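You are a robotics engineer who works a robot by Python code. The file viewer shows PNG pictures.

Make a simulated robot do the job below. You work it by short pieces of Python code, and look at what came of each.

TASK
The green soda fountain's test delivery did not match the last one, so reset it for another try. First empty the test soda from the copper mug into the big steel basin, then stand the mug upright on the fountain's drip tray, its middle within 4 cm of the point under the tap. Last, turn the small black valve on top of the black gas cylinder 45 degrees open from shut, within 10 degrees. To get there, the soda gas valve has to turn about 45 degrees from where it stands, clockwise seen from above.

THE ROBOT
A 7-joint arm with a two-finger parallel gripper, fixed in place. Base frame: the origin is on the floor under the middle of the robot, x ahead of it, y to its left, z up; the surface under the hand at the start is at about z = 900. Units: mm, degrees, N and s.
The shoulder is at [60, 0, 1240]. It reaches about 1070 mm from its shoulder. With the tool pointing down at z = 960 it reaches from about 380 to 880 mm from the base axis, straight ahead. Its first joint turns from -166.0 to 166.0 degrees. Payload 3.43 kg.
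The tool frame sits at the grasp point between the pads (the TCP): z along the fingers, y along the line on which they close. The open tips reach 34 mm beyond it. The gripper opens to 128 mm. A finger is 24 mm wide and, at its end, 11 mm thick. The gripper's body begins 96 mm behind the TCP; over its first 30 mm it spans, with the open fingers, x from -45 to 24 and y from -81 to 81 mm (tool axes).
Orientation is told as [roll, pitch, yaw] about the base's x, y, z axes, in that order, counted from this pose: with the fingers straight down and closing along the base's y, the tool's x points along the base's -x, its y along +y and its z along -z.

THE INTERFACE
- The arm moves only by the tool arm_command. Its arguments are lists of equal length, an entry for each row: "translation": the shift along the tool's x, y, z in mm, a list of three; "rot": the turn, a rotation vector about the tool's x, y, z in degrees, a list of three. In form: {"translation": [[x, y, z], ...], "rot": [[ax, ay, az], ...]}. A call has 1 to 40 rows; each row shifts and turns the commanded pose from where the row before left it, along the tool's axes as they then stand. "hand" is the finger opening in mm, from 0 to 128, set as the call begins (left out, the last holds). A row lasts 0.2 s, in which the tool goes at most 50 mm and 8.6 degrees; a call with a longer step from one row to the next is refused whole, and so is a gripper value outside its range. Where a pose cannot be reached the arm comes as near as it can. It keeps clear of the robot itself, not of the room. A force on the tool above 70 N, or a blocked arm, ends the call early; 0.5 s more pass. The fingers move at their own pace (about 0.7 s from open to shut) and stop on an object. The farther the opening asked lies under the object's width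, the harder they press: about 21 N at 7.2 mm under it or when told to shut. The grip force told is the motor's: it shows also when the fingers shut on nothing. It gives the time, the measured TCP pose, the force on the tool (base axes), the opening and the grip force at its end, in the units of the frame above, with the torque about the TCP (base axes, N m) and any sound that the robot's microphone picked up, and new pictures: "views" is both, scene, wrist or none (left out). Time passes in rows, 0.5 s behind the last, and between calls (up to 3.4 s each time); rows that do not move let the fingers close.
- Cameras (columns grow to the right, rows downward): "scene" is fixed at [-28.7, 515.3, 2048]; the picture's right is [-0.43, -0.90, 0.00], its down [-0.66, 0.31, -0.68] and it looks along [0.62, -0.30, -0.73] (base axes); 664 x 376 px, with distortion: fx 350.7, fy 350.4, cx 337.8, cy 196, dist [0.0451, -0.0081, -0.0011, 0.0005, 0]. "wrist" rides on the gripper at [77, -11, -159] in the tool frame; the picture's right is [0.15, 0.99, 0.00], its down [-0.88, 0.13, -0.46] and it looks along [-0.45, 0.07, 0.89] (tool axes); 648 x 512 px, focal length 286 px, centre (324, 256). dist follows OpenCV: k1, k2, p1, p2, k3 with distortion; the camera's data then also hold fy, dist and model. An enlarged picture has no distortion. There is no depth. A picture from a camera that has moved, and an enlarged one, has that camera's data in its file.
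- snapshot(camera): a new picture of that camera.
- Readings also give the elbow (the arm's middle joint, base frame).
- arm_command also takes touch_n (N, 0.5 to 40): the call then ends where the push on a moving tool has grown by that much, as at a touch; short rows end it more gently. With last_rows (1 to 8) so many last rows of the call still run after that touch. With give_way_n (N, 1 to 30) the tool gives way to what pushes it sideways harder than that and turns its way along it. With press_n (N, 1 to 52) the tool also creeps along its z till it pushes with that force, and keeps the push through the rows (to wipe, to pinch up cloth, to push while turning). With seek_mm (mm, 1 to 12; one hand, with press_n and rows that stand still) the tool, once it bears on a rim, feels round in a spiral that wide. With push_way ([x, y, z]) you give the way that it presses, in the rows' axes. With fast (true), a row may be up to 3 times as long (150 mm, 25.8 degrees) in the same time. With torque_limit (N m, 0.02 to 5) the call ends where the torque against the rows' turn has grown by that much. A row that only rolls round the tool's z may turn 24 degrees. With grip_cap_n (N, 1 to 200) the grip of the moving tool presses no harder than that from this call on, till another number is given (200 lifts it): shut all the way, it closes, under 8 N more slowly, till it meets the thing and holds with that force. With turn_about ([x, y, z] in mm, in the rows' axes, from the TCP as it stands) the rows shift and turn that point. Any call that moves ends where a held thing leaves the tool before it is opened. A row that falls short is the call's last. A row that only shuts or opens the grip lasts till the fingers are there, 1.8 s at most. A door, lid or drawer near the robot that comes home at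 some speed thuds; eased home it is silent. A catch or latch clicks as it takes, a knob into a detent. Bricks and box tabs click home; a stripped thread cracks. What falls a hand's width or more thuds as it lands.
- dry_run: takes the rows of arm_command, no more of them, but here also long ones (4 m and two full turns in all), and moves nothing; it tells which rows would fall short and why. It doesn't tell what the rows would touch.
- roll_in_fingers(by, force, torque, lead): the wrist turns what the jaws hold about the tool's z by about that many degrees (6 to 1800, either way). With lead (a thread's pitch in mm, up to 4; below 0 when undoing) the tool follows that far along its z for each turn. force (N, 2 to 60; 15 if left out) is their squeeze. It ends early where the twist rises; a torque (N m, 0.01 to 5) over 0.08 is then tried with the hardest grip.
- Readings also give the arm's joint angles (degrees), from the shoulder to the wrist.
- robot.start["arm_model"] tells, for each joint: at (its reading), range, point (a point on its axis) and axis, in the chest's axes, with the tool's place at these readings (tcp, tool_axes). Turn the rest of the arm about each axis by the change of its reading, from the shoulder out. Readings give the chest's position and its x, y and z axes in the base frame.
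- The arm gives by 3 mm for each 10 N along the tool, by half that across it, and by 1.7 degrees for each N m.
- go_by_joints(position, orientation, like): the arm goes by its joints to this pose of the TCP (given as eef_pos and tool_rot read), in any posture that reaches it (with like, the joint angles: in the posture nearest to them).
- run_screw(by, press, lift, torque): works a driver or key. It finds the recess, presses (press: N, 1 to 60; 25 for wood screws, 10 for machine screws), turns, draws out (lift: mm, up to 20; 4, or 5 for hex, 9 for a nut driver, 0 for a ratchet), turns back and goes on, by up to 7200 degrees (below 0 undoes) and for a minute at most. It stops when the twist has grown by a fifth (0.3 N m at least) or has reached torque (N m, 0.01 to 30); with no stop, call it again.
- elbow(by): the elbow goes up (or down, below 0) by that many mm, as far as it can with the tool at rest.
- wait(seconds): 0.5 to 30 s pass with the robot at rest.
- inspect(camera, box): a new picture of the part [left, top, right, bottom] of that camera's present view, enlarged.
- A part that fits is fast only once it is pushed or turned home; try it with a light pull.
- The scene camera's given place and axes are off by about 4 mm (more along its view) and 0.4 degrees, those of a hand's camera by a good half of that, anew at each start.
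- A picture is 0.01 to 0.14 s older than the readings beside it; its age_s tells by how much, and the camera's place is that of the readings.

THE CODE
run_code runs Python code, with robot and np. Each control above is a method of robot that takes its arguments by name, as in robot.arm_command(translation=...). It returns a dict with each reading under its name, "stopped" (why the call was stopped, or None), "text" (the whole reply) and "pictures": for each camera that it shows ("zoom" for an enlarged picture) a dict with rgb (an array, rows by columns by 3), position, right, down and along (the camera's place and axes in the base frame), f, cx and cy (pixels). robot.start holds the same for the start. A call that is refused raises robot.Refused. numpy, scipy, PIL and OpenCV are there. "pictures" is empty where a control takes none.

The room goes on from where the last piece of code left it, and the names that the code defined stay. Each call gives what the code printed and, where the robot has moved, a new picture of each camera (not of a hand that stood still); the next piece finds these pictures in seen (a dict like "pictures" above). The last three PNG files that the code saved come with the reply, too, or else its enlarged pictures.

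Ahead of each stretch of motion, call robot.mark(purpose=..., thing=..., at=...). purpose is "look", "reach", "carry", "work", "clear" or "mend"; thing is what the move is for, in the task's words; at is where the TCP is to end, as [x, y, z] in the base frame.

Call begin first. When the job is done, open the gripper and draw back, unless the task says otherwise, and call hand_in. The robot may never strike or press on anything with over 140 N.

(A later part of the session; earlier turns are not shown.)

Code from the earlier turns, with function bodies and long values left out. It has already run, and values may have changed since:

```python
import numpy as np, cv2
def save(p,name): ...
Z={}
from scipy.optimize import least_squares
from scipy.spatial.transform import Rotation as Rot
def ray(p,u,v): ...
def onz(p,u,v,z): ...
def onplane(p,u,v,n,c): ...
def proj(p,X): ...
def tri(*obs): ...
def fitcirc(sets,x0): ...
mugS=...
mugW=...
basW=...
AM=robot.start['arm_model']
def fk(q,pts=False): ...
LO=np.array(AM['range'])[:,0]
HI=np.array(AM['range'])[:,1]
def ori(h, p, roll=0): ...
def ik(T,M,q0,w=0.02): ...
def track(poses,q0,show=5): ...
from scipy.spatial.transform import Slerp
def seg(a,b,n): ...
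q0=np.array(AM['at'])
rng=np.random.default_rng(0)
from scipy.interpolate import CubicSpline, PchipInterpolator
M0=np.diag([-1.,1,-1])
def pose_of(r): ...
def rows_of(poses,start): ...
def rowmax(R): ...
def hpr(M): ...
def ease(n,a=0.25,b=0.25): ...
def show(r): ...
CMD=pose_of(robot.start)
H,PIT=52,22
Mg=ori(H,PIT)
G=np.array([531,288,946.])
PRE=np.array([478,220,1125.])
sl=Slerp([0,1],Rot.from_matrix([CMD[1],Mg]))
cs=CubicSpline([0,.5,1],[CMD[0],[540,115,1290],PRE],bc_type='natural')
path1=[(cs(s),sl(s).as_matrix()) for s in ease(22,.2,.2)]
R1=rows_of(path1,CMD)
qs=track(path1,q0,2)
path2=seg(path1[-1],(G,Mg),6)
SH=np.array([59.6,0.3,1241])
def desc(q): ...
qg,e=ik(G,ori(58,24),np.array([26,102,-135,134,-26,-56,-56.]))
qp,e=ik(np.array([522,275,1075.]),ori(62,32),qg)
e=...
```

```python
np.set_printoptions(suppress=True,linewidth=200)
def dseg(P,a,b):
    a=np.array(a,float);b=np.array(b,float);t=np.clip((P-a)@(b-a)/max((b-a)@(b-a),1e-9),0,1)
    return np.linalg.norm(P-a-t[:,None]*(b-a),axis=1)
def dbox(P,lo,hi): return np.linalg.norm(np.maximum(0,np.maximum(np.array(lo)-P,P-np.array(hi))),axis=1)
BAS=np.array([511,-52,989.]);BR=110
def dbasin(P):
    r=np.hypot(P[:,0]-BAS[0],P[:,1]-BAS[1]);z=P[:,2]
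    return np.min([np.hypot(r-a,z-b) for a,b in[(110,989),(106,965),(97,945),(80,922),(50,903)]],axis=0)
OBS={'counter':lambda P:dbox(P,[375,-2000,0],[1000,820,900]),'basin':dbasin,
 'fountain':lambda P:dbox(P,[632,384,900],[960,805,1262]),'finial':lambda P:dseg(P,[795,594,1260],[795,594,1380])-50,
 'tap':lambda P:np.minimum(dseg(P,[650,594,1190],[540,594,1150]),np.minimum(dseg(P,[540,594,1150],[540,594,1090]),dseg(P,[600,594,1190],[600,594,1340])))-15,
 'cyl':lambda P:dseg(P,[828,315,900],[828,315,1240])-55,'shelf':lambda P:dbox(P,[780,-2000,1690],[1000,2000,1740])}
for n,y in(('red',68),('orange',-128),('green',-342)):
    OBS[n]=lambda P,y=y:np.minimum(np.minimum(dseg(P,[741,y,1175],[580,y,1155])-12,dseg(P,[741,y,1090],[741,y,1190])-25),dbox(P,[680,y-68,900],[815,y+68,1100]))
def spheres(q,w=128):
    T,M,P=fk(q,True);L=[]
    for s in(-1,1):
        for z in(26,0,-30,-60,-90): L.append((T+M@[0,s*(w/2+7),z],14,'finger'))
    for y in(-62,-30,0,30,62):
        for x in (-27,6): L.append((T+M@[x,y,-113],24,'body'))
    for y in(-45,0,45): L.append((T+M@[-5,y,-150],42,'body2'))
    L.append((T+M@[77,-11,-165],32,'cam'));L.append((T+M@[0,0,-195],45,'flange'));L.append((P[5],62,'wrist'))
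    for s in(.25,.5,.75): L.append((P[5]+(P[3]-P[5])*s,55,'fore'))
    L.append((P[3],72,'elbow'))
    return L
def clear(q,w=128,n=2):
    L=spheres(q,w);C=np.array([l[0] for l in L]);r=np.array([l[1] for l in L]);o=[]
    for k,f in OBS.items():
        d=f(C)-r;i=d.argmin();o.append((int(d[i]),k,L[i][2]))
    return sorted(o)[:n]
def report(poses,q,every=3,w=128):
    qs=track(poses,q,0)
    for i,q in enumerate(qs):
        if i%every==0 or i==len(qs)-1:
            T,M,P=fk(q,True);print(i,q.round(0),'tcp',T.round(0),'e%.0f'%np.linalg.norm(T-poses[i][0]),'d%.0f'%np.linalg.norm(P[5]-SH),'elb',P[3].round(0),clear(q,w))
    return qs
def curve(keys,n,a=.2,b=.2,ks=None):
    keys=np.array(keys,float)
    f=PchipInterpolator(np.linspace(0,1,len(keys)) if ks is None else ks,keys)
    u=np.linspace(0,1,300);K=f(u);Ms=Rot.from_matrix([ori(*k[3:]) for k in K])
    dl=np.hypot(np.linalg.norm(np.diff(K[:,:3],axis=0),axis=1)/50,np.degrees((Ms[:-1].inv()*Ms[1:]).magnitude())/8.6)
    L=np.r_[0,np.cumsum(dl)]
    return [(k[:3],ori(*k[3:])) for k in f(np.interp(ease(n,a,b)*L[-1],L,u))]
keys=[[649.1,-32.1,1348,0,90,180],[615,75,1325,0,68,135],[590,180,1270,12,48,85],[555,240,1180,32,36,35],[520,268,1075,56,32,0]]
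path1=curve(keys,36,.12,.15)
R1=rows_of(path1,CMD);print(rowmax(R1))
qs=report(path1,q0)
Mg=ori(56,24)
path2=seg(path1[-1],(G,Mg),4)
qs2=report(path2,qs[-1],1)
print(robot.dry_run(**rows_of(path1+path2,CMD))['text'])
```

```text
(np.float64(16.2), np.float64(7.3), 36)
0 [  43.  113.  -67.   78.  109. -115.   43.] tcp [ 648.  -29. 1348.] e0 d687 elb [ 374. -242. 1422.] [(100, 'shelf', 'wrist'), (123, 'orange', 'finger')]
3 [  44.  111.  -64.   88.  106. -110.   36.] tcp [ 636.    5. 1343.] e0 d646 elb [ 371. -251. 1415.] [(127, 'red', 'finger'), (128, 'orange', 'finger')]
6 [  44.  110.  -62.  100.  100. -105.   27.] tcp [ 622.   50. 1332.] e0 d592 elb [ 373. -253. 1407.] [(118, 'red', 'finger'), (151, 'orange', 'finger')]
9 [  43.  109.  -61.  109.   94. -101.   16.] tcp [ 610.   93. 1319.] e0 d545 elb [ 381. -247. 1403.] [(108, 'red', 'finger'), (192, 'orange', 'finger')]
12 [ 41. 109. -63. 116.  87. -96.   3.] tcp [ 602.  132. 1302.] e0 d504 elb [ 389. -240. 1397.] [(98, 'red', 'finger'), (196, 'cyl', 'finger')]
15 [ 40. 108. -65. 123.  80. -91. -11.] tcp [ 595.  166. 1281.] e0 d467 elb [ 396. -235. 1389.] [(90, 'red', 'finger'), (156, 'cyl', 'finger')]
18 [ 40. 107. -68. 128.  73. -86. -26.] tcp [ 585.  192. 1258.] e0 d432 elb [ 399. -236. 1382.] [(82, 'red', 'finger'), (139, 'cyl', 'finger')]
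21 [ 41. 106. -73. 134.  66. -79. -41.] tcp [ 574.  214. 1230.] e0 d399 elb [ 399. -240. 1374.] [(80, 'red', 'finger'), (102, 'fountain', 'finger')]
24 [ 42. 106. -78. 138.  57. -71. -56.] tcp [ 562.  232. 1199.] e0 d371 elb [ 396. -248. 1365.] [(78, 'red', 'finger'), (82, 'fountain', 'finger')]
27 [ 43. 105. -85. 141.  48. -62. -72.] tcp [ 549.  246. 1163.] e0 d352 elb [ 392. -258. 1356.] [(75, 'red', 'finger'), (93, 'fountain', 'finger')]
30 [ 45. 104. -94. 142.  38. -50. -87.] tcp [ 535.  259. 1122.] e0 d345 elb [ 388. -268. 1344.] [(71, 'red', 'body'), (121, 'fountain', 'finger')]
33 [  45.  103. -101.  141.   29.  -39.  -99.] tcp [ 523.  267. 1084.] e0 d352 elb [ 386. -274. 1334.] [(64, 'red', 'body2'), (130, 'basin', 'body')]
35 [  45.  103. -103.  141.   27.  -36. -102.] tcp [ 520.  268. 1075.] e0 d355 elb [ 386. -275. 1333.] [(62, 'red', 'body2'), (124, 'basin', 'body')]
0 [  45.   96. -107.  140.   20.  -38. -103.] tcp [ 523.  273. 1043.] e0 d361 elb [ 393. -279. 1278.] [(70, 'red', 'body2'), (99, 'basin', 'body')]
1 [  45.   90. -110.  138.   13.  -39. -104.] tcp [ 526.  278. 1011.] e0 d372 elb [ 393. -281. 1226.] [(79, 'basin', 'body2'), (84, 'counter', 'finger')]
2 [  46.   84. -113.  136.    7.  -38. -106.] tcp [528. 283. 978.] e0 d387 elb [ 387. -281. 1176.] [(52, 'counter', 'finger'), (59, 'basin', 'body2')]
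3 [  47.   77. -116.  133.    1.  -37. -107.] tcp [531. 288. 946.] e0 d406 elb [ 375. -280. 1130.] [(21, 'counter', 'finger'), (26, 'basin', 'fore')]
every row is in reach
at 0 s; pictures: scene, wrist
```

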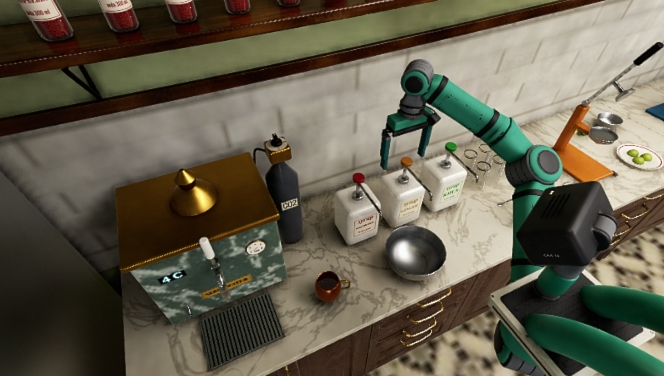

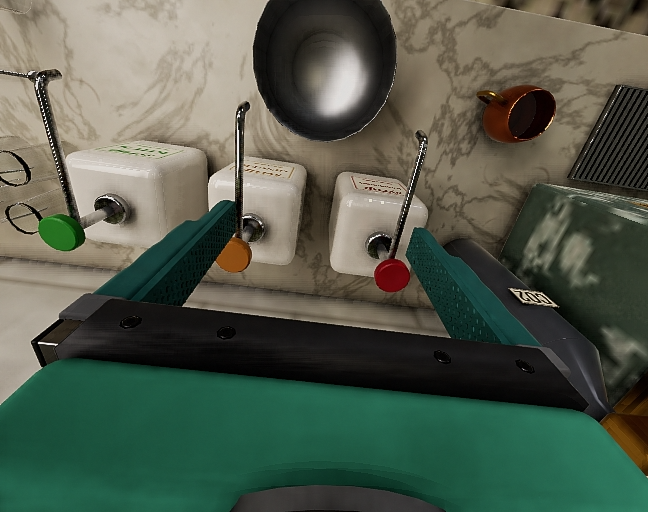

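```python
keys=[[649.1,-32.1,1348,0,90,180],[615,75,1325,0,68,135],[590,175,1265,12,48,85],[552,228,1160,34,36,35],[508,248,1025,60,28,0]]
path1=curve(keys,34,.12,.15)
R1=rows_of(path1,CMD);print(rowmax(R1))
qs=report(path1,q0,4)
Mg=ori(58,25)
path2=seg(path1[-1],(G,Mg),2)
qs2=report(path2,qs[-1],1)
carry=curve([[531,288,946,58,25,0],[520,235,1030,64,25,0],[495,110,1075,74,25,0],[470,-30,1075,76,25,0]],8)
qs3=report(carry,qs2[-1],1,92)
pour=[(np.array([470,-35,1075.]),ori(76,25,r)) for r in (40,80,120,160)]
qs4=report(pour,qs3[-1],1,92)
print(robot.dry_run(**rows_of(path1[1::2]+path2+carry+pour,CMD))['text'])
```

```text
(np.float64(20.1), np.float64(7.9), 34)
0 [  43.  113.  -67.   79.  109. -115.   43.] tcp [ 648.  -29. 1348.] e0 d687 elb [ 374. -242. 1422.] [(100, 'shelf', 'wrist'), (123, 'orange', 'finger')]
4 [  44.  111.  -62.   94.  104. -108.   32.] tcp [ 629.   27. 1339.] e0 d621 elb [ 371. -253. 1412.] [(123, 'red', 'finger'), (137, 'orange', 'finger')]
8 [  43.  109.  -61.  108.   94. -101.   17.] tcp [ 611.   89. 1320.] e0 d549 elb [ 380. -248. 1403.] [(108, 'red', 'finger'), (187, 'orange', 'finger')]
12 [ 41. 108. -63. 119.  84. -95.  -2.] tcp [ 600.  142. 1293.] e0 d489 elb [ 391. -240. 1392.] [(92, 'red', 'finger'), (181, 'cyl', 'finger')]
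16 [ 41. 106. -68. 128.  74. -87. -23.] tcp [ 587.  181. 1257.] e0 d435 elb [ 396. -241. 1379.] [(76, 'red', 'finger'), (142, 'cyl', 'finger')]
20 [ 42. 105. -74. 136.  64. -77. -45.] tcp [ 571.  209. 1213.] e0 d387 elb [ 394. -253. 1363.] [(69, 'red', 'finger'), (104, 'fountain', 'finger')]
24 [ 45. 103. -84. 142.  49. -63. -67.] tcp [ 551.  228. 1158.] e0 d349 elb [ 386. -272. 1340.] [(64, 'red', 'finger'), (98, 'fountain', 'finger')]
28 [ 48.  99. -99. 144.  30. -47. -89.] tcp [ 529.  242. 1090.] e0 d336 elb [ 375. -295. 1303.] [(58, 'red', 'body'), (114, 'basin', 'body')]
32 [  50.   95. -110.  141.   14.  -32. -104.] tcp [ 509.  248. 1028.] e0 d354 elb [ 365. -310. 1266.] [(67, 'basin', 'body'), (70, 'red', 'body2')]
33 [  51.   95. -111.  141.   13.  -31. -104.] tcp [ 508.  248. 1025.] e0 d356 elb [ 365. -311. 1264.] [(65, 'basin', 'body'), (71, 'red', 'body2')]
0 [  48.   87. -114.  137.    8.  -33. -106.] tcp [520. 268. 986.] e0 d380 elb [ 377. -296. 1203.] [(50, 'basin', 'body2'), (59, 'counter', 'finger')]
1 [  46.   80. -116.  132.    2.  -34. -107.] tcp [531. 288. 946.] e0 d410 elb [ 381. -279. 1147.] [(21, 'counter', 'finger'), (30, 'basin', 'wrist')]
0 [  47.   84. -114.  134.    5.  -32. -106.] tcp [529. 281. 971.] e0 d399 elb [ 381. -287. 1176.] [(43, 'basin', 'wrist'), (45, 'counter', 'finger')]
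1 [  51.   92. -112.  137.    9.  -25. -105.] tcp [ 523.  252. 1015.] e0 d381 elb [ 362. -314. 1239.] [(56, 'basin', 'body2'), (67, 'red', 'body2')]
2 [  58.   99. -111.  138.   11.  -13. -105.] tcp [ 515.  210. 1046.] e0 d376 elb [ 323. -343. 1296.] [(39, 'red', 'body2'), (59, 'basin', 'body')]
3 [  65.  105. -111.  137.   10.    1. -105.] tcp [ 505.  163. 1066.] e0 d382 elb [ 276. -366. 1339.] [(27, 'red', 'body'), (76, 'basin', 'body')]
4 [  72.  108. -112.  135.    9.   13. -107.] tcp [ 495.  109. 1075.] e0 d393 elb [ 227. -384. 1363.] [(52, 'red', 'finger'), (69, 'orange', 'body2')]
5 [  78.  110. -113.  132.    7.   23. -108.] tcp [ 484.   52. 1075.] e0 d408 elb [ 180. -397. 1374.] [(42, 'orange', 'body2'), (61, 'basin', 'finger')]
6 [  84.  111. -114.  129.    5.   32. -110.] tcp [ 474.   -4. 1075.] e0 d428 elb [ 141. -405. 1381.] [(39, 'orange', 'body'), (61, 'basin', 'finger')]
7 [  86.  111. -115.  127.    4.   36. -111.] tcp [ 470.  -30. 1075.] e0 d439 elb [ 124. -407. 1383.] [(43, 'orange', 'body'), (61, 'basin', 'finger')]
0 [  82.  119. -122.  127.   19.   39.  -86.] tcp [ 470.  -35. 1075.] e0 d442 elb [ 147. -383. 1431.] [(55, 'basin', 'body'), (72, 'orange', 'cam')]
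1 [  78.  124. -128.  127.   30.   42.  -56.] tcp [ 470.  -35. 1075.] e0 d442 elb [ 170. -359. 1463.] [(50, 'orange', 'cam'), (55, 'basin', 'body')]
2 [  78.  124. -128.  127.   30.   42.  -16.] tcp [ 470.  -35. 1075.] e0 d442 elb [ 170. -359. 1463.] [(37, 'basin', 'finger'), (59, 'orange', 'body')]
3 [  78.  124. -128.  127.   30.   42.   24.] tcp [ 470.  -35. 1075.] e0 d442 elb [ 170. -359. 1463.] [(42, 'orange', 'body'), (46, 'basin', 'finger')]
every row is in reach
at 0 s; pictures: scene, wrist
```

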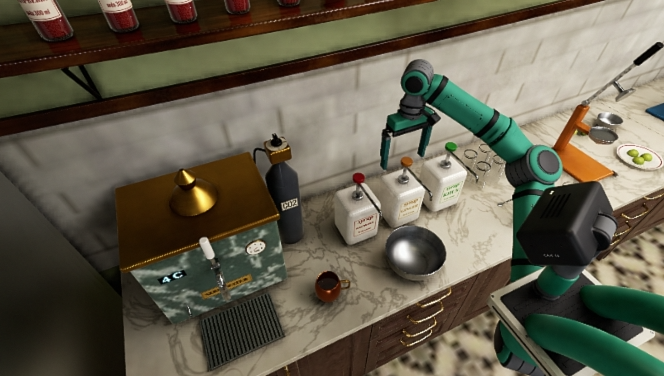

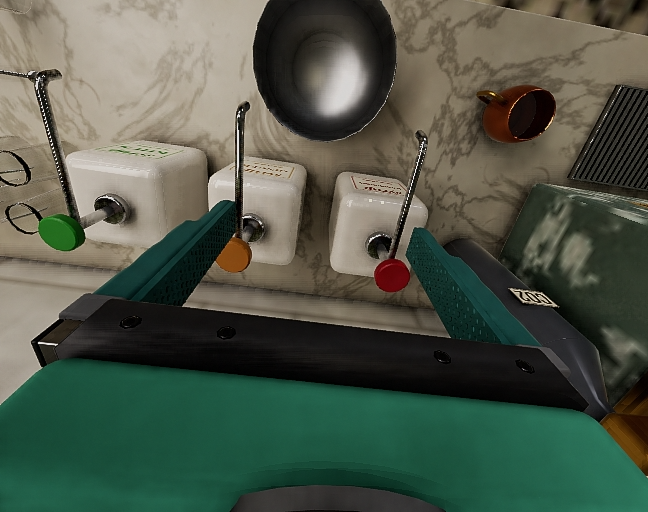

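```python
def go(poses,**kw):
    global CMD,LAST,Q
    R=rows_of(poses,CMD)
    r=robot.arm_command(**R,**kw)
    LAST=r;Q=np.array(r['joint angles'],float)
    CMD=(np.array(poses[-1][0],float),poses[-1][1]) if not r['stopped'] else pose_of(r)
    show(r); print('   cmd',CMD[0].round(1),hpr(CMD[1]))
    if 'sound' in r['text'] or r['stopped']: print(r['text'])
    return r
robot.mark(purpose='reach',thing='copper mug',at=[508,248,1025])
r=go(path1,hand=128)
print(r['text'])
```

```text
{'t': 7.3, 'stopped': None, 'eef_pos': [507.2, 249.0, 1024.4], 'force': [0.2, -0.7, 0.0], 'wrist_torque': [-0.04, 0.01, 0.02], 'gripper_width': 128.2, 'grasp_force': 0.1, 'joint angles': [50.6, 94.2, -110.4, 140.7, 14.5, -31.2, -105.9], 'elbow': [365.4, -310.4, 1258.7]} hpr [60.2 28.   0. ]
   cmd [ 508.  248. 1025.] [60. 28. -0.]
t: 7.3
eef_pos: [507.2, 249.0, 1024.4]
tool_rot: [0.0, 62.0, -119.8]
force: [0.2, -0.7, 0.0]
wrist_torque: [-0.04, 0.01, 0.02]
gripper_width: 128.2
grasp_force: 0.1
joint angles: [50.6, 94.2, -110.4, 140.7, 14.5, -31.2, -105.9]
elbow: [365.4, -310.4, 1258.7]
joints allow a turn about the tool's z of: [360.0, -110.0]
chest position: [59.5, 0.3, 1240.8]
chest axes: [[1.0, 0.0001, 0.0001], [-0.0001, 1.0, 0.0], [-0.0001, 0.0, 1.0]]
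at 7 s; pictures: scene, wrist
```

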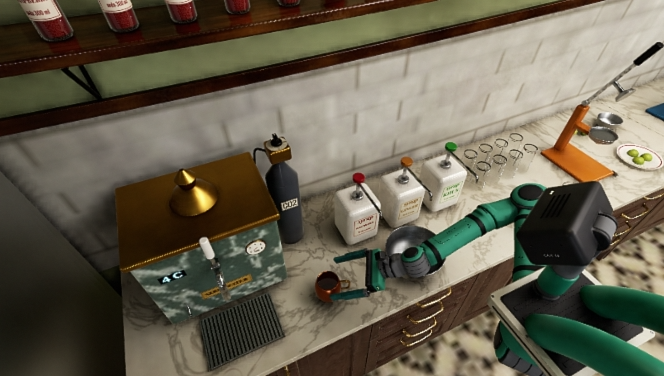

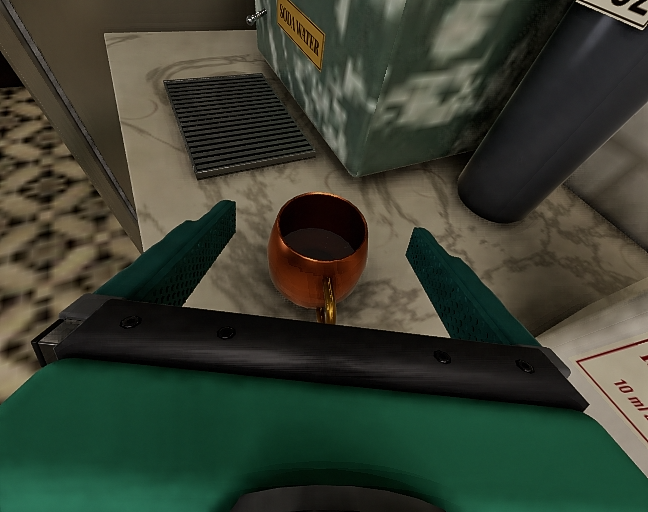

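```python
W1=seen['wrist']
for n,cam,box in [('wmug2','wrist',[250,180,390,330]),('wtray2','wrist',[150,50,340,200])]:
    r=robot.inspect(camera=cam,box=box)
    Z[n]=r['pictures']['zoom']
    save(Z[n],n+'.png')
```

```text
at 7 s; pictures: wmug2.png, wtray2.png
```

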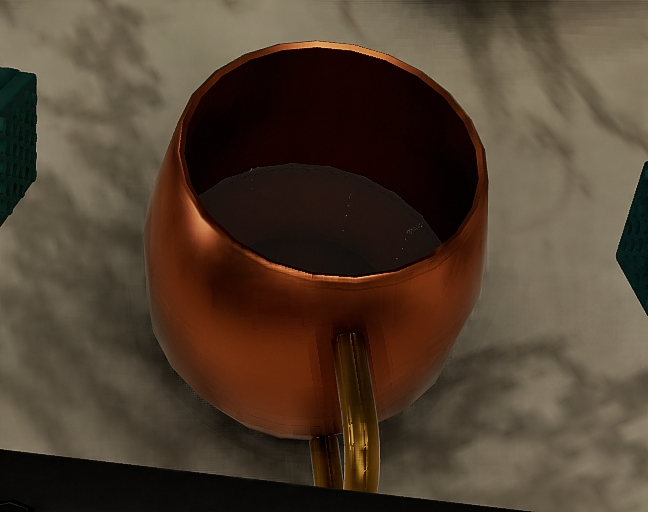

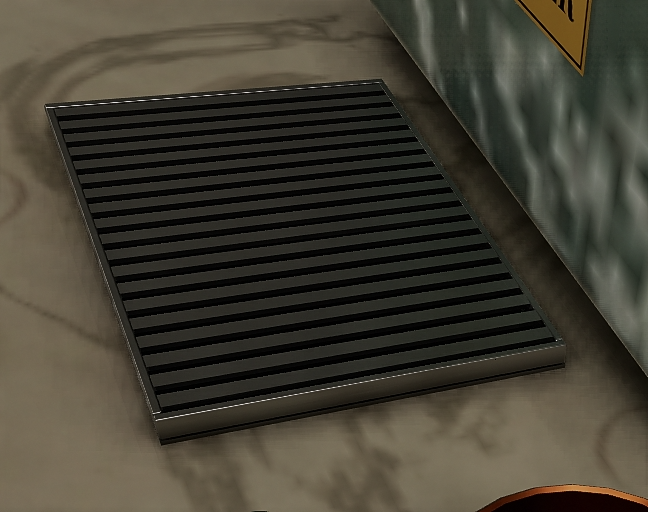

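```python
mugW2=[(178,150),(182,118),(193,94),(217,70),(247,53),(283,43),(322,41),(362,46),(400,60),(436,82),(465,111),(483,145),(487,185),(474,222),(450,249),(415,268),(370,281),(320,281),(270,269),(225,245),(195,205)]
print('rim W+W2',fitcirc([(Z['wmug2'],mugW2),(Z['wmug'],mugW)],[531,288,993,38]))
print('rim S+W2',fitcirc([(Z['wmug2'],mugW2),(Z['mug'],mugS)],[531,288,993,38]))
c,_=fitcirc([(Z['wmug2'],mugW2),(Z['wmug'],mugW)],[531,288,993,38])
# silhouette rays: closest approach to the axis
def axd(p,u,v,cx,cy):
    o,d=ray(p,u,v);t=((cx-o[0])*d[0]+(cy-o[1])*d[1])/(d[0]**2+d[1]**2);P=o+t*d
    return round(np.hypot(P[0]-cx,P[1]-cy),1),round(P[2],1)
print([axd(Z['wmug2'],u,v,c[0],c[1]) for u,v in[(163,170),(148,212),(144,250),(146,290),(153,330),(488,215),(485,265),(474,308),(455,345)]])
# profile fit from outline in 3 views
sil=[(Z['wmug2'],[(170,145),(160,175),(148,212),(144,250),(146,290),(153,330),(172,368),(205,401),(250,426),(300,438),(488,215),(485,265),(474,308),(455,345),(436,382),(400,413)]),
     (Z['wmug'],[(215,166),(250,146),(300,133),(350,126),(400,134),(150,240),(135,280),(132,320),(140,360),(160,390),(200,415),(250,427),(300,428),(340,418)])]
def prof(z,x): # r0 foot, rb belly, zb
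    return np.where(z>x[2],x[1]-(x[1]-c[3])*((z-x[2])/(c[2]-x[2]))**2,x[1]-(x[1]-x[0])*((z-x[2])/(900-x[2]))**2)
def sres(x):
    out=[];zz=np.linspace(900,c[2],95)
    for p,pts in sil:
        for u,v in pts:
            o,d=ray(p,u,v);P=o+np.outer((zz-o[2])/d[2],d)
            out.append(np.min(np.hypot(P[:,0]-x[3],P[:,1]-x[4])-prof(zz,x)))
    return out
s=least_squares(sres,[35,47,945,c[0],c[1]]);print(s.x.round(1),np.round(s.fun,1))
for z in (945,950,955,960,965): print('liquid z',z,[round(np.hypot(*(onz(Z['wmug2'],u,v,z)[:2]-c[:2])),1) for u,v in[(200,195),(250,169),(300,164),(350,172),(400,197),(440,240)]])
print('tray',tri((Z['wtray2'],564,342),(Z['wtray'],418,358)),tri((Z['wtray2'],155,416),(Z['wtray'],570,75)))
print('tray foot',onz(Z['wtray2'],162,445,900),onz(Z['wtray2'],566,367,900))
print('tray top',[onz(Z['wtray2'],u,v,916).round(0) for u,v in[(155,416),(564,342),(382,80),(45,104)]])
print('cyl foot',[onz(W1,u,v,900).round(0) for u,v in[(458,185),(465,207),(485,220),(505,223),(525,217)]])
print('handle',onz(Z['wmug2'],350,336,978))
```

```text
rim W+W2 (array([532.6, 292.8, 989.3,  37.5]), array([ 0. ,  0.4,  0.9,  1. ,  1.1,  1. ,  0.8,  0.8,  0.3,  0.1, -0. , -0.1, -0.3, -0.5, -0.6, -1. , -0.5, -0.2,  0.4,  0.9, -0.2,  0.1,  1.2,  1.2,  0. , -0.3, -0.7, -0.9, -0.6, -1.4, -1.2, -1.2,
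       -1.2, -0.3, -0.2,  0.8,  0.5]))
rim S+W2 (array([527.4, 287.4, 997.5,  36.4]), array([-1.8, -1.3, -0.8, -0.5, -0.2,  0. ,  0.1,  0.5,  0.3,  0.4,  0.5,  0.5,  0.3, -0.1, -0.4, -1. , -0.9, -1. , -0.8, -0.5, -1.8, -0.4,  0.1,  0.1, -1. , -0.2,  0.9,  1.3,  3. ,  2.2,  2. ,  0.9,
       -0.2]))
[(np.float64(41.1), np.float64(983.4)), (np.float64(45.0), np.float64(968.5)), (np.float64(46.5), np.float64(952.7)), (np.float64(46.5), np.float64(933.2)), (np.float64(45.1), np.float64(910.2)), (np.float64(39.1), np.float64(989.6)), (np.float64(43.3), np.float64(973.0)), (np.float64(45.3), np.float64(955.1)), (np.float64(44.9), np.float64(934.8))]
[ 34.4  46.7 932.  533.2 294.3] [-0.1 -0.2  0.6  0.4 -0.1  0.2  0.1 -0.6 -1.2 -0.9 -0.2  0.4  0.2 -1.   0.  -0.3  0.7  0.5 -0.6  0.4 -0.3  0.7  0.6  0.2  0.5  0.3 -0.4  0.   0.4 -1. ]
liquid z 945 [np.float64(38.1), np.float64(35.5), np.float64(33.5), np.float64(33.2), np.float64(34.2), np.float64(37.0)]
liquid z 950 [np.float64(36.1), np.float64(32.2), np.float64(29.4), np.float64(28.9), np.float64(30.8), np.float64(34.9)]
liquid z 955 [np.float64(34.5), np.float64(29.1), np.float64(25.3), np.float64(24.7), np.float64(27.5), np.float64(33.2)]
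liquid z 960 [np.float64(33.3), np.float64(26.2), np.float64(21.3), np.float64(20.5), np.float64(24.4), np.float64(31.9)]
liquid z 965 [np.float64(32.5), np.float64(23.8), np.float64(17.5), np.float64(16.4), np.float64(21.8), np.float64(31.0)]
tray (array([624.3, 483.7, 908.5]), [1.2, 1.2]) (array([456.1, 479.1, 913.1]), [1.2, 1.2])
tray foot [454.78827208 479.88014491 900.        ] [623.59276762 479.80422522 900.        ]
tray top [array([455., 477., 916.]), array([619., 476., 916.]), array([619., 707., 916.]), array([455., 708., 916.])]
cyl foot [array([806., 360., 900.]), array([784., 320., 900.]), array([795., 290., 900.]), array([820., 275., 900.]), array([861., 273., 900.])]
handle [517.63670319 251.37110027 978.        ]
at 7 s; pictures: none, as the robot has not moved
```

```python
G=np.array([531.5,291,943.]);Mg=ori(58,25)
p2=curve([np.r_[CMD[0],60,28,0],[520,269,975,59,26,0],np.r_[G,58,25,0]],8,.3,.45)
report(p2,Q,2)
robot.mark(purpose='reach',thing='copper mug',at=G.tolist())
r=go(p2)
if not r['stopped'] and np.linalg.norm(r['force'])<4:
    r=go([CMD],hand=0)
```

```text
0 [  51.   93. -111.  140.   14.  -31. -106.] tcp [ 509.  250. 1020.] e0 d358 elb [ 365. -311. 1251.] [(63, 'basin', 'body'), (74, 'red', 'body2')]
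2 [  49.   88. -113.  138.   10.  -32. -107.] tcp [515. 260. 993.] e0 d373 elb [ 370. -305. 1210.] [(50, 'basin', 'body2'), (67, 'counter', 'finger')]
4 [  48.   83. -115.  135.    6.  -33. -108.] tcp [523. 275. 965.] e0 d393 elb [ 375. -293. 1168.] [(39, 'counter', 'finger'), (41, 'basin', 'wrist')]
6 [  46.   79. -116.  132.    3.  -34. -109.] tcp [530. 289. 945.] e0 d410 elb [ 379. -280. 1141.] [(20, 'counter', 'finger'), (30, 'basin', 'fore')]
7 [  46.   79. -116.  132.    3.  -34. -109.] tcp [531. 291. 943.] e0 d412 elb [ 380. -278. 1138.] [(18, 'counter', 'finger'), (28, 'basin', 'fore')]
{'t': 9.3, 'stopped': None, 'eef_pos': [530.1, 293.6, 941.4], 'force': [0.5, 0.0, 0.4], 'wrist_torque': [0.01, 0.04, -0.01], 'gripper_width': 128.2, 'grasp_force': 0.0, 'joint angles': [45.4, 79.3, -115.8, 131.6, 3.0, -34.0, -107.7], 'elbow': [383.7, -274.0, 1143.2]} hpr [58.26 25.2   0.28]
   cmd [531.5 291.  943. ] [58. 25.  0.]
{'t': 10.3, 'stopped': None, 'eef_pos': [530.3, 293.6, 941.5], 'force': [-0.3, -0.1, -0.6], 'wrist_torque': [0.04, 0.01, 0.01], 'gripper_width': 91.6, 'grasp_force': 20.8, 'joint angles': [45.4, 79.3, -115.8, 131.6, 3.1, -34.1, -107.7], 'elbow': [383.7, -274.0, 1143.2]} hpr [58.15 25.2   0.24]
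   cmd [531.5 291.  943. ] [58. 25.  0.]
at 10 s; pictures: scene, wrist
```

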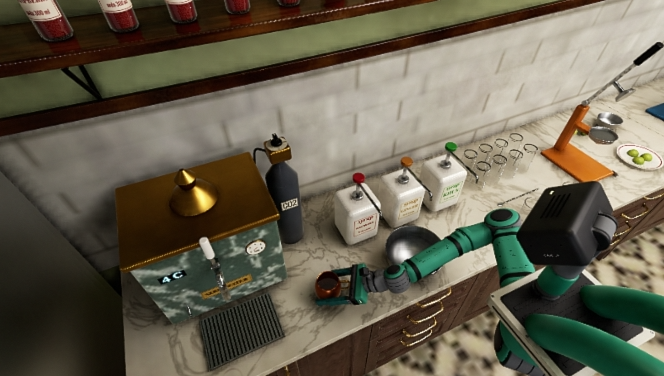

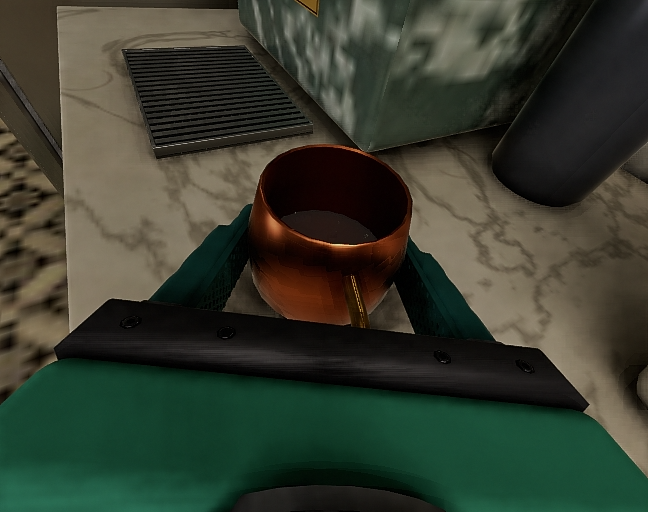

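```python
Tg,Mgm=pose_of(LAST);W2=seen['wrist']
rim=[(259,185),(264,168),(276,156),(293,148),(317,144),(342,146),(365,153),(388,166),(404,183),(412,203),(409,219),(397,233),(378,242),(352,246),(325,244),(297,235),(276,220),(263,202)]
cc,e=fitcirc([(W2,rim),(Z['wmug2'],mugW2),(Z['wmug'],mugW)],[531,288,993,38]);print(cc,e[:18])
rp=np.array([onz(W2,u,v,990) for u,v in rim]);s=least_squares(lambda x:np.hypot(rp[:,0]-x[0],rp[:,1]-x[1])-x[2],[532,292,37]);print('now',s.x)
MC=Mgm.T@(np.array([s.x[0],s.x[1],990])-Tg);MA=Mgm.T@np.array([0,0,1.]);print('rim centre in tool',MC,MA)
def lip(M):
    a=M@MA;g=np.array([0,0,-1.]);d=g-(g@a)*a;d/=np.linalg.norm(d)
    return M@MC+37*d,np.degrees(np.arccos(a[2])),a
def mugclear(T,M):
    a=M@MA;u=np.cross(a,[.3,.5,.1]);u/=np.linalg.norm(u);v=np.cross(a,u);th=np.linspace(0,2*np.pi,24)
    P=np.vstack([T+M@MC-h*a+r*(np.outer(np.cos(th),u)+np.outer(np.sin(th),v)) for h,r in[(0,38),(20,44),(45,47),(70,45),(91,36)]])
    return sorted((int(f(P).min()),k) for k,f in OBS.items())[0]
HP=76
pk=[]
for roll,pit,lz,lx in[(35,25,1075,492),(60,25,1045,497),(80,25,1028,500),(100,24,1018,503),(125,22,1010,506),(155,18,1008,510)]:
    M=ori(HP,pit,roll);l,t,a=lip(M);T=np.array([lx,-48,lz])-l
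    pk.append(np.r_[T,HP,pit,roll]);print(roll,'tilt %.0f'%t,T.round(0),a.round(2),mugclear(T,M))
carry=curve([np.r_[CMD[0],58,25,0],[524,272,1005,61,25,0],[505,200,1052,70,25,0],[478,85,1064,76,25,6],pk[0]],17,.3,.35)
print(rowmax(rows_of(carry,CMD)))
qs=report(carry,Q,2,92);print([mugclear(*p) for p in carry])
pour=curve(pk,30,.15,.15)
qs2=report(pour,qs[-1],4,92)
print(robot.dry_run(**rows_of(carry+pour[1::2],CMD))['text'])
```

```text
[532.6 292.9 989.7  37.3] [-0.3  0.2  0.4  0.5  0.5  0.2 -0.3 -0.5 -0.7 -0.3 -0.3 -0.6 -1.  -1.2 -1.  -0.5 -0.7 -0.7]
now [532.41037336 293.20769647  36.81437436]
rim centre in tool [ 44.22454889   1.81808586 -19.9434555 ] [ 0.90482705 -0.00371558 -0.42576308]
35 tilt 31 [ 437.  -27. 1054.] [ 0.48 -0.19  0.85] (25, 'basin')
60 tilt 54 [ 442.  -19. 1048.] [ 0.71 -0.38  0.59] (16, 'basin')
80 tilt 71 [ 451.  -16. 1049.] [ 0.79 -0.52  0.33] (15, 'basin')
100 tilt 88 [ 465.  -15. 1056.] [ 0.76 -0.65  0.03] (28, 'basin')
125 tilt 109 [ 486.  -21. 1062.] [ 0.58 -0.75 -0.32] (49, 'basin')
155 tilt 130 [ 508.  -36. 1069.] [ 0.22 -0.73 -0.65] (74, 'basin')
(np.float64(37.0), np.float64(5.5), 17)
0 [  46.   80. -115.  132.    3.  -34. -108.] tcp [531. 291. 949.] e0 d409 elb [ 382. -278. 1147.] [(23, 'counter', 'finger'), (34, 'basin', 'wrist')]
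2 [  47.   86. -113.  135.    8.  -32. -107.] tcp [527. 280. 990.] e0 d390 elb [ 382. -291. 1195.] [(58, 'basin', 'body2'), (65, 'counter', 'finger')]
4 [  54.   96. -111.  137.   12.  -19. -106.] tcp [ 515.  239. 1036.] e0 d376 elb [ 347. -326. 1273.] [(50, 'red', 'body2'), (63, 'basin', 'body')]
6 [  63.  104. -112.  137.   12.   -1. -107.] tcp [ 499.  174. 1057.] e0 d380 elb [ 286. -362. 1329.] [(34, 'red', 'body'), (66, 'basin', 'body')]
8 [  72.  108. -114.  135.   11.   15. -107.] tcp [ 483.  103. 1064.] e0 d392 elb [ 223. -386. 1362.] [(63, 'basin', 'finger'), (71, 'red', 'finger')]
10 [  79.  111. -117.  134.   13.   24. -104.] tcp [ 465.   44. 1063.] e0 d399 elb [ 173. -396. 1383.] [(38, 'basin', 'finger'), (64, 'orange', 'body2')]
12 [  82.  114. -120.  133.   15.   30.  -99.] tcp [ 451.    6. 1059.] e0 d406 elb [ 148. -396. 1401.] [(49, 'basin', 'finger'), (82, 'orange', 'body')]
14 [  84.  116. -123.  132.   17.   34.  -95.] tcp [ 441.  -18. 1056.] e0 d412 elb [ 135. -393. 1414.] [(40, 'basin', 'body'), (98, 'orange', 'cam')]
16 [  84.  117. -124.  131.   18.   36.  -93.] tcp [ 437.  -27. 1054.] e0 d415 elb [ 132. -392. 1418.] [(38, 'basin', 'body'), (99, 'orange', 'cam')]
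[(6, 'counter'), (23, 'counter'), (47, 'counter'), (73, 'counter'), (93, 'counter'), (107, 'counter'), (84, 'basin'), (54, 'basin'), (33, 'basin'), (28, 'basin'), (25, 'basin'), (25, 'basin'), (25, 'basin'), (27, 'basin'), (27, 'basin'), (26, 'basin'), (25, 'basin')]
0 [  84.  117. -124.  131.   18.   36.  -93.] tcp [ 437.  -26. 1054.] e0 d415 elb [ 133. -392. 1419.] [(38, 'basin', 'body'), (98, 'orange', 'cam')]
4 [  82.  119. -127.  131.   24.   36.  -84.] tcp [ 440.  -22. 1049.] e0 d414 elb [ 149. -383. 1429.] [(29, 'basin', 'body'), (80, 'orange', 'cam')]
8 [  78.  121. -130.  131.   30.   37.  -72.] tcp [ 445.  -17. 1048.] e0 d416 elb [ 170. -370. 1445.] [(28, 'basin', 'body'), (63, 'orange', 'cam')]
12 [  74.  124. -134.  130.   36.   39.  -59.] tcp [ 455.  -15. 1051.] e0 d423 elb [ 191. -353. 1461.] [(30, 'basin', 'body'), (54, 'orange', 'cam')]
16 [  73.  124. -134.  128.   38.   41.  -40.] tcp [ 469.  -16. 1057.] e0 d435 elb [ 199. -350. 1461.] [(28, 'basin', 'finger'), (56, 'orange', 'cam')]
20 [  71.  124. -135.  125.   39.   44.  -23.] tcp [ 484.  -20. 1062.] e0 d451 elb [ 208. -346. 1460.] [(31, 'basin', 'finger'), (45, 'orange', 'body')]
24 [  69.  124. -137.  123.   41.   48.   -6.] tcp [ 497.  -28. 1066.] e0 d467 elb [ 220. -342. 1459.] [(22, 'orange', 'body'), (41, 'basin', 'finger')]
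28 [  67.  124. -140.  120.   43.   52.    6.] tcp [ 507.  -36. 1069.] e0 d482 elb [ 230. -338. 1458.] [(16, 'orange', 'body'), (53, 'basin', 'finger')]
29 [  67.  124. -140.  120.   43.   53.    7.] tcp [ 508.  -36. 1069.] e0 d483 elb [ 231. -337. 1458.] [(15, 'orange', 'body'), (54, 'basin', 'finger')]
every row is in reach
at 10 s; pictures: scene, wrist
```

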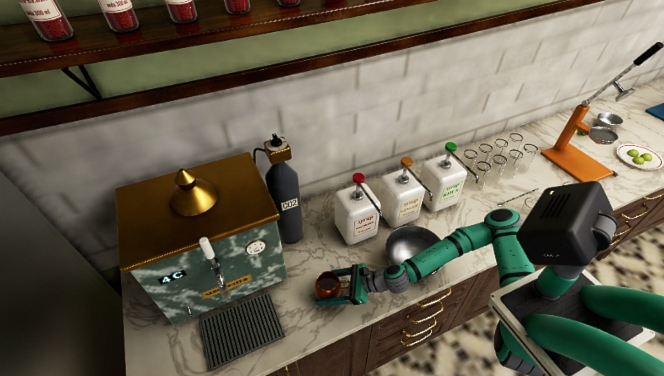

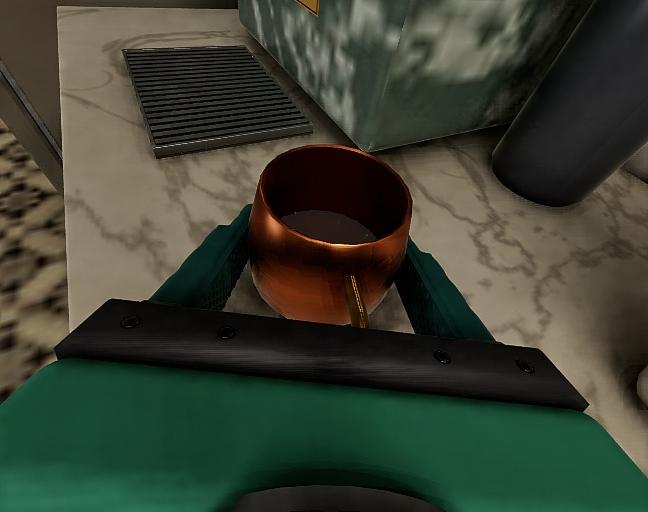

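```python
pk=[]
for roll,pit,lz,lx,ly in[(35,25,1080,494,-44),(60,25,1052,497,-44),(80,25,1034,498,-44),(100,24,1019,497,-44),(125,22,1008,494,-44),(155,18,1000,490,-44)]:
    M=ori(HP,pit,roll);l,t,a=lip(M);T=np.array([lx,ly,lz])-l
    pk.append(np.r_[T,HP,pit,roll]);print(roll,'tilt %.0f'%t,T.round(0),mugclear(T,M))
carry=curve([np.r_[CMD[0],58,25,0],[522,272,1005,61,25,0],[500,200,1052,71,25,0],[475,85,1066,76,25,6],pk[0]],19,.3,.35)
qs=report(carry,Q,3,92)
pour=curve(pk,30,.15,.15)
qs2=report(pour,qs[-1],4,92)
robot.mark(purpose='carry',thing='copper mug',at=pk[0][:3].round(0).tolist())
r=go(carry)
```

```text
35 tilt 31 [ 439.  -23. 1059.] (30, 'basin')
60 tilt 54 [ 442.  -15. 1055.] (20, 'basin')
80 tilt 71 [ 449.  -12. 1055.] (18, 'basin')
100 tilt 88 [ 459.  -11. 1057.] (28, 'basin')
125 tilt 109 [ 474.  -17. 1060.] (41, 'basin')
155 tilt 130 [ 488.  -32. 1061.] (58, 'basin')
0 [  46.   80. -115.  132.    3.  -34. -108.] tcp [531. 291. 948.] e0 d410 elb [ 382. -278. 1145.] [(22, 'counter', 'finger'), (33, 'basin', 'fore')]
3 [  48.   89. -112.  136.    9.  -30. -106.] tcp [ 522.  272. 1006.] e0 d382 elb [ 376. -299. 1215.] [(62, 'basin', 'body2'), (80, 'counter', 'finger')]
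6 [  59.  101. -111.  137.   12.   -7. -107.] tcp [ 501.  203. 1051.] e0 d376 elb [ 313. -348. 1312.] [(40, 'red', 'body2'), (63, 'basin', 'body')]
9 [  72.  108. -114.  135.   11.   14. -107.] tcp [ 480.  107. 1065.] e0 d388 elb [ 225. -385. 1362.] [(67, 'basin', 'finger'), (70, 'red', 'finger')]
12 [  80.  113. -117.  134.   14.   26. -103.] tcp [ 460.   33. 1065.] e0 d399 elb [ 163. -396. 1391.] [(41, 'basin', 'finger'), (68, 'orange', 'body2')]
15 [  83.  116. -121.  132.   17.   33.  -96.] tcp [ 445.   -8. 1061.] e0 d409 elb [ 139. -393. 1413.] [(47, 'basin', 'body'), (91, 'orange', 'body')]
18 [  84.  117. -123.  132.   18.   35.  -93.] tcp [ 439.  -23. 1059.] e0 d413 elb [ 133. -390. 1421.] [(42, 'basin', 'body'), (97, 'orange', 'cam')]
0 [  84.  117. -123.  132.   19.   35.  -93.] tcp [ 439.  -22. 1059.] e0 d413 elb [ 134. -390. 1422.] [(42, 'basin', 'body'), (96, 'orange', 'cam')]
4 [  82.  119. -126.  132.   24.   36.  -84.] tcp [ 440.  -18. 1056.] e0 d412 elb [ 149. -381. 1434.] [(34, 'basin', 'body'), (79, 'orange', 'cam')]
8 [  78.  122. -129.  132.   31.   37.  -72.] tcp [ 444.  -13. 1055.] e0 d412 elb [ 168. -367. 1450.] [(33, 'basin', 'body'), (63, 'orange', 'cam')]
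12 [  75.  124. -132.  131.   36.   39.  -58.] tcp [ 452.  -11. 1055.] e0 d418 elb [ 185. -355. 1461.] [(27, 'basin', 'finger'), (54, 'orange', 'cam')]
16 [  74.  124. -133.  129.   38.   40.  -41.] tcp [ 462.  -12. 1057.] e0 d427 elb [ 195. -352. 1461.] [(20, 'basin', 'finger'), (59, 'orange', 'cam')]
20 [  72.  124. -134.  127.   39.   43.  -24.] tcp [ 472.  -16. 1060.] e0 d439 elb [ 202. -349. 1460.] [(21, 'basin', 'finger'), (57, 'orange', 'body')]
24 [  70.  124. -137.  125.   42.   47.   -8.] tcp [ 481.  -24. 1061.] e0 d453 elb [ 214. -345. 1459.] [(26, 'basin', 'finger'), (38, 'orange', 'body')]
28 [  68.  124. -140.  123.   44.   51.    4.] tcp [ 488.  -32. 1061.] e0 d466 elb [ 224. -341. 1458.] [(36, 'basin', 'finger'), (36, 'orange', 'body')]
29 [  68.  124. -141.  123.   44.   52.    4.] tcp [ 488.  -32. 1061.] e0 d466 elb [ 225. -341. 1458.] [(35, 'orange', 'body'), (37, 'basin', 'finger')]
{'t': 14.5, 'stopped': None, 'eef_pos': [438.7, -21.9, 1057.5], 'force': [0.7, 0.5, -3.1], 'wrist_torque': [0.01, -0.01, 0.0], 'gripper_width': 91.6, 'grasp_force': 21.5, 'joint angles': [87.4, 112.5, -118.5, 131.8, 7.9, 33.6, -82.7], 'elbow': [116.5, -408.0, 1388.9]} hpr [75.84 24.79 35.06]
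   cmd [ 439.4  -22.6 1059. ] [76. 25. 35.]
at 14 s; pictures: scene, wrist
```

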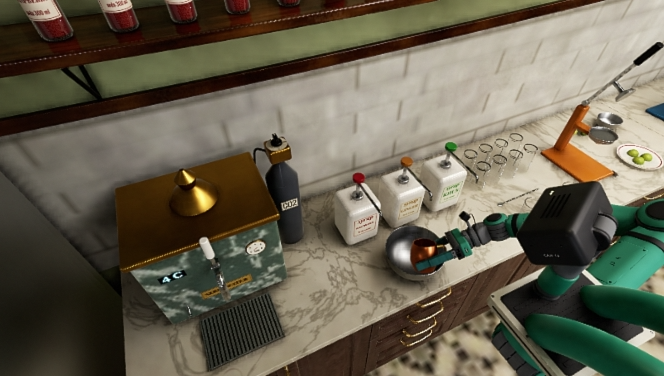

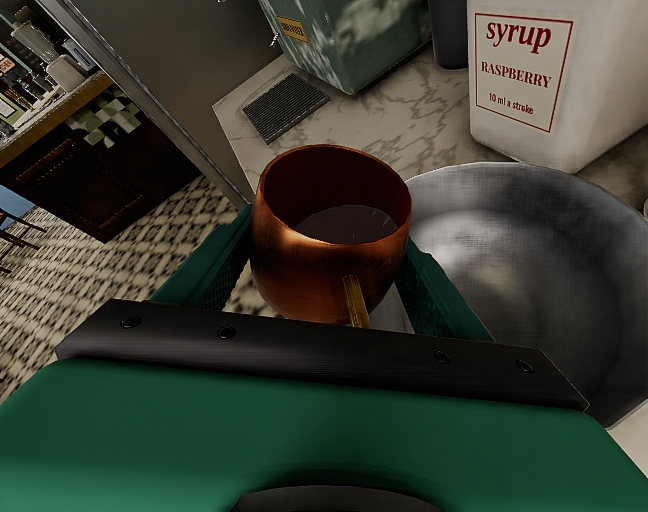

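```python
W3=seen['wrist']
basW3=[(410,178),(440,167),(482,161),(530,163),(580,175),(620,198),(646,218),(646,402),(612,426)]
print(fitcirc([(W3,basW3),(Z['wbasin'],basW)],[511,-50,989,110]))
r=robot.inspect(camera='scene',box=[370,200,500,295]);save(r['pictures']['zoom'],'a.png')
r=robot.inspect(camera='wrist',box=[190,0,330,110]);Z['wtapA']=r['pictures']['zoom'];save(Z['wtapA'],'b.png')
```

```text
(array([513.5, -49. , 987.3, 109. ]), array([ 1.2,  1.6,  0.2, -0.5, -0.2, -2.3, -2. , -2.1, -1.6,  0.8,  1. ,  0.8,  0.9,  1. ,  0.5,  0.9,  1.1,  0.3,  0.3,  0.5, -0.1,  0. , -0.4, -0.4, -0.5, -0.5,  0.2, -0.8]))
at 14 s; pictures: a.png, b.png
```

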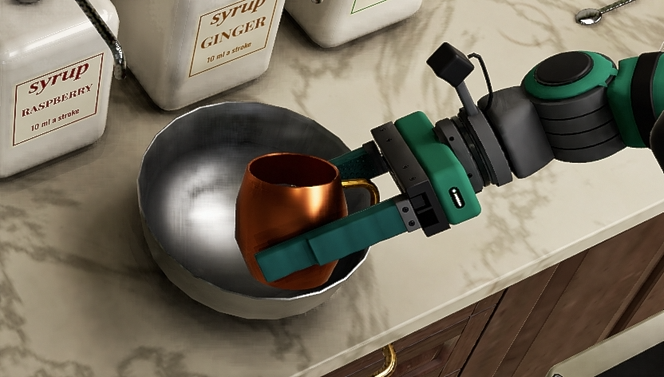

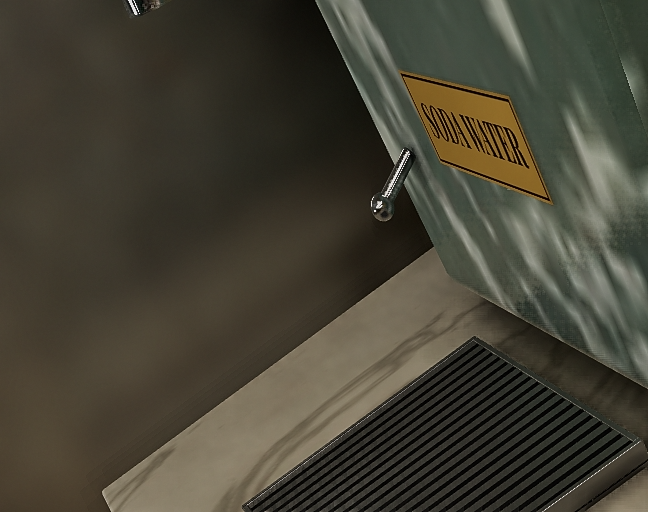

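```python
print('tap tip',tri((Z['wtapA'],146,11),(Z['tap2'],366,322)))
pk2=np.array(pk);pk2[1:,0]+=2;pk2[1:,1]-=2
pour=curve(pk2,32,.1,.12)
pour=pour+[pour[-1]]*6
print(rowmax(rows_of(pour,CMD)))
robot.mark(purpose='work',thing='empty the copper mug into the steel basin',at=pk2[-1][:3].round(0).tolist())
r=go(pour)
print(r['text'])
```

```text
tap tip (array([ 534.3,  593.8, 1119. ]), [0.7, 0.7])
(np.float64(2.9), np.float64(4.1), 38)
{'t': 22.1, 'stopped': None, 'eef_pos': [490.7, -33.3, 1058.5], 'force': [0.1, 0.1, -1.0], 'wrist_torque': [0.0, 0.0, 0.01], 'gripper_width': 91.5, 'grasp_force': 21.3, 'joint angles': [81.7, 109.7, -121.6, 122.2, 17.1, 41.1, 29.4], 'elbow': [153.9, -407.8, 1366.2]} hpr [ 76.12  17.89 155.13]
   cmd [ 489.9  -34.2 1060.9] [ 76.  18. 155.]
t: 22.1
eef_pos: [490.7, -33.3, 1058.5]
tool_rot: [-52.5, -59.7, 132.6]
force: [0.1, 0.1, -1.0]
mean force: [-0.03, 0.02, -1.36]
wrist_torque: [0.0, 0.0, 0.01]
gripper_width: 91.5
grasp_force: 21.3
joint angles: [81.7, 109.7, -121.6, 122.2, 17.1, 41.1, 29.4]
elbow: [153.9, -407.8, 1366.2]
joints allow a turn about the tool's z of: [50.0, -280.0]
chest position: [59.5, 0.2, 1240.8]
chest axes: [[1.0, 0.0001, 0.0001], [-0.0001, 1.0, 0.0001], [-0.0001, -0.0001, 1.0]]
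at 22 s; pictures: scene, wrist
```

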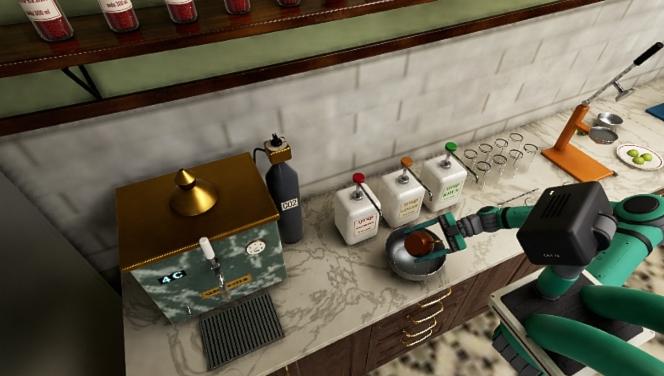

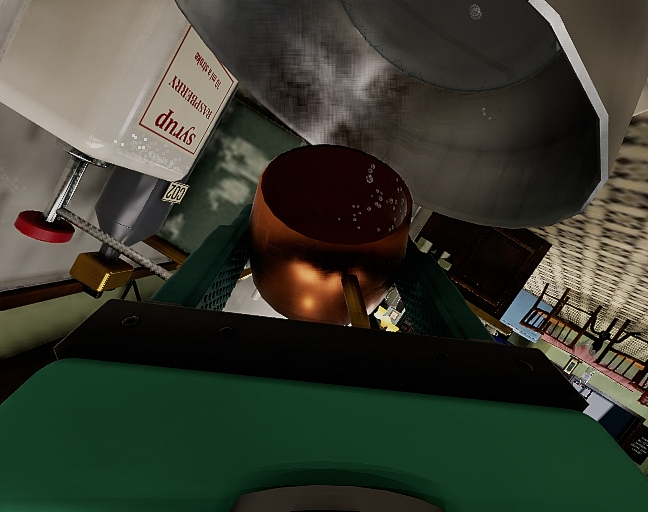

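```python
W4=seen['wrist']
r=robot.inspect(camera='scene',box=[370,200,500,295]);save(r['pictures']['zoom'],'a.png')
r=robot.inspect(camera='wrist',box=[240,0,560,270]);save(r['pictures']['zoom'],'b.png')
r=robot.inspect(camera='wrist',box=[50,160,210,310]);Z['wvalveA']=r['pictures']['zoom'];save(r['pictures']['zoom'],'c.png')
```

```text
at 22 s; pictures: a.png, b.png, c.png
```

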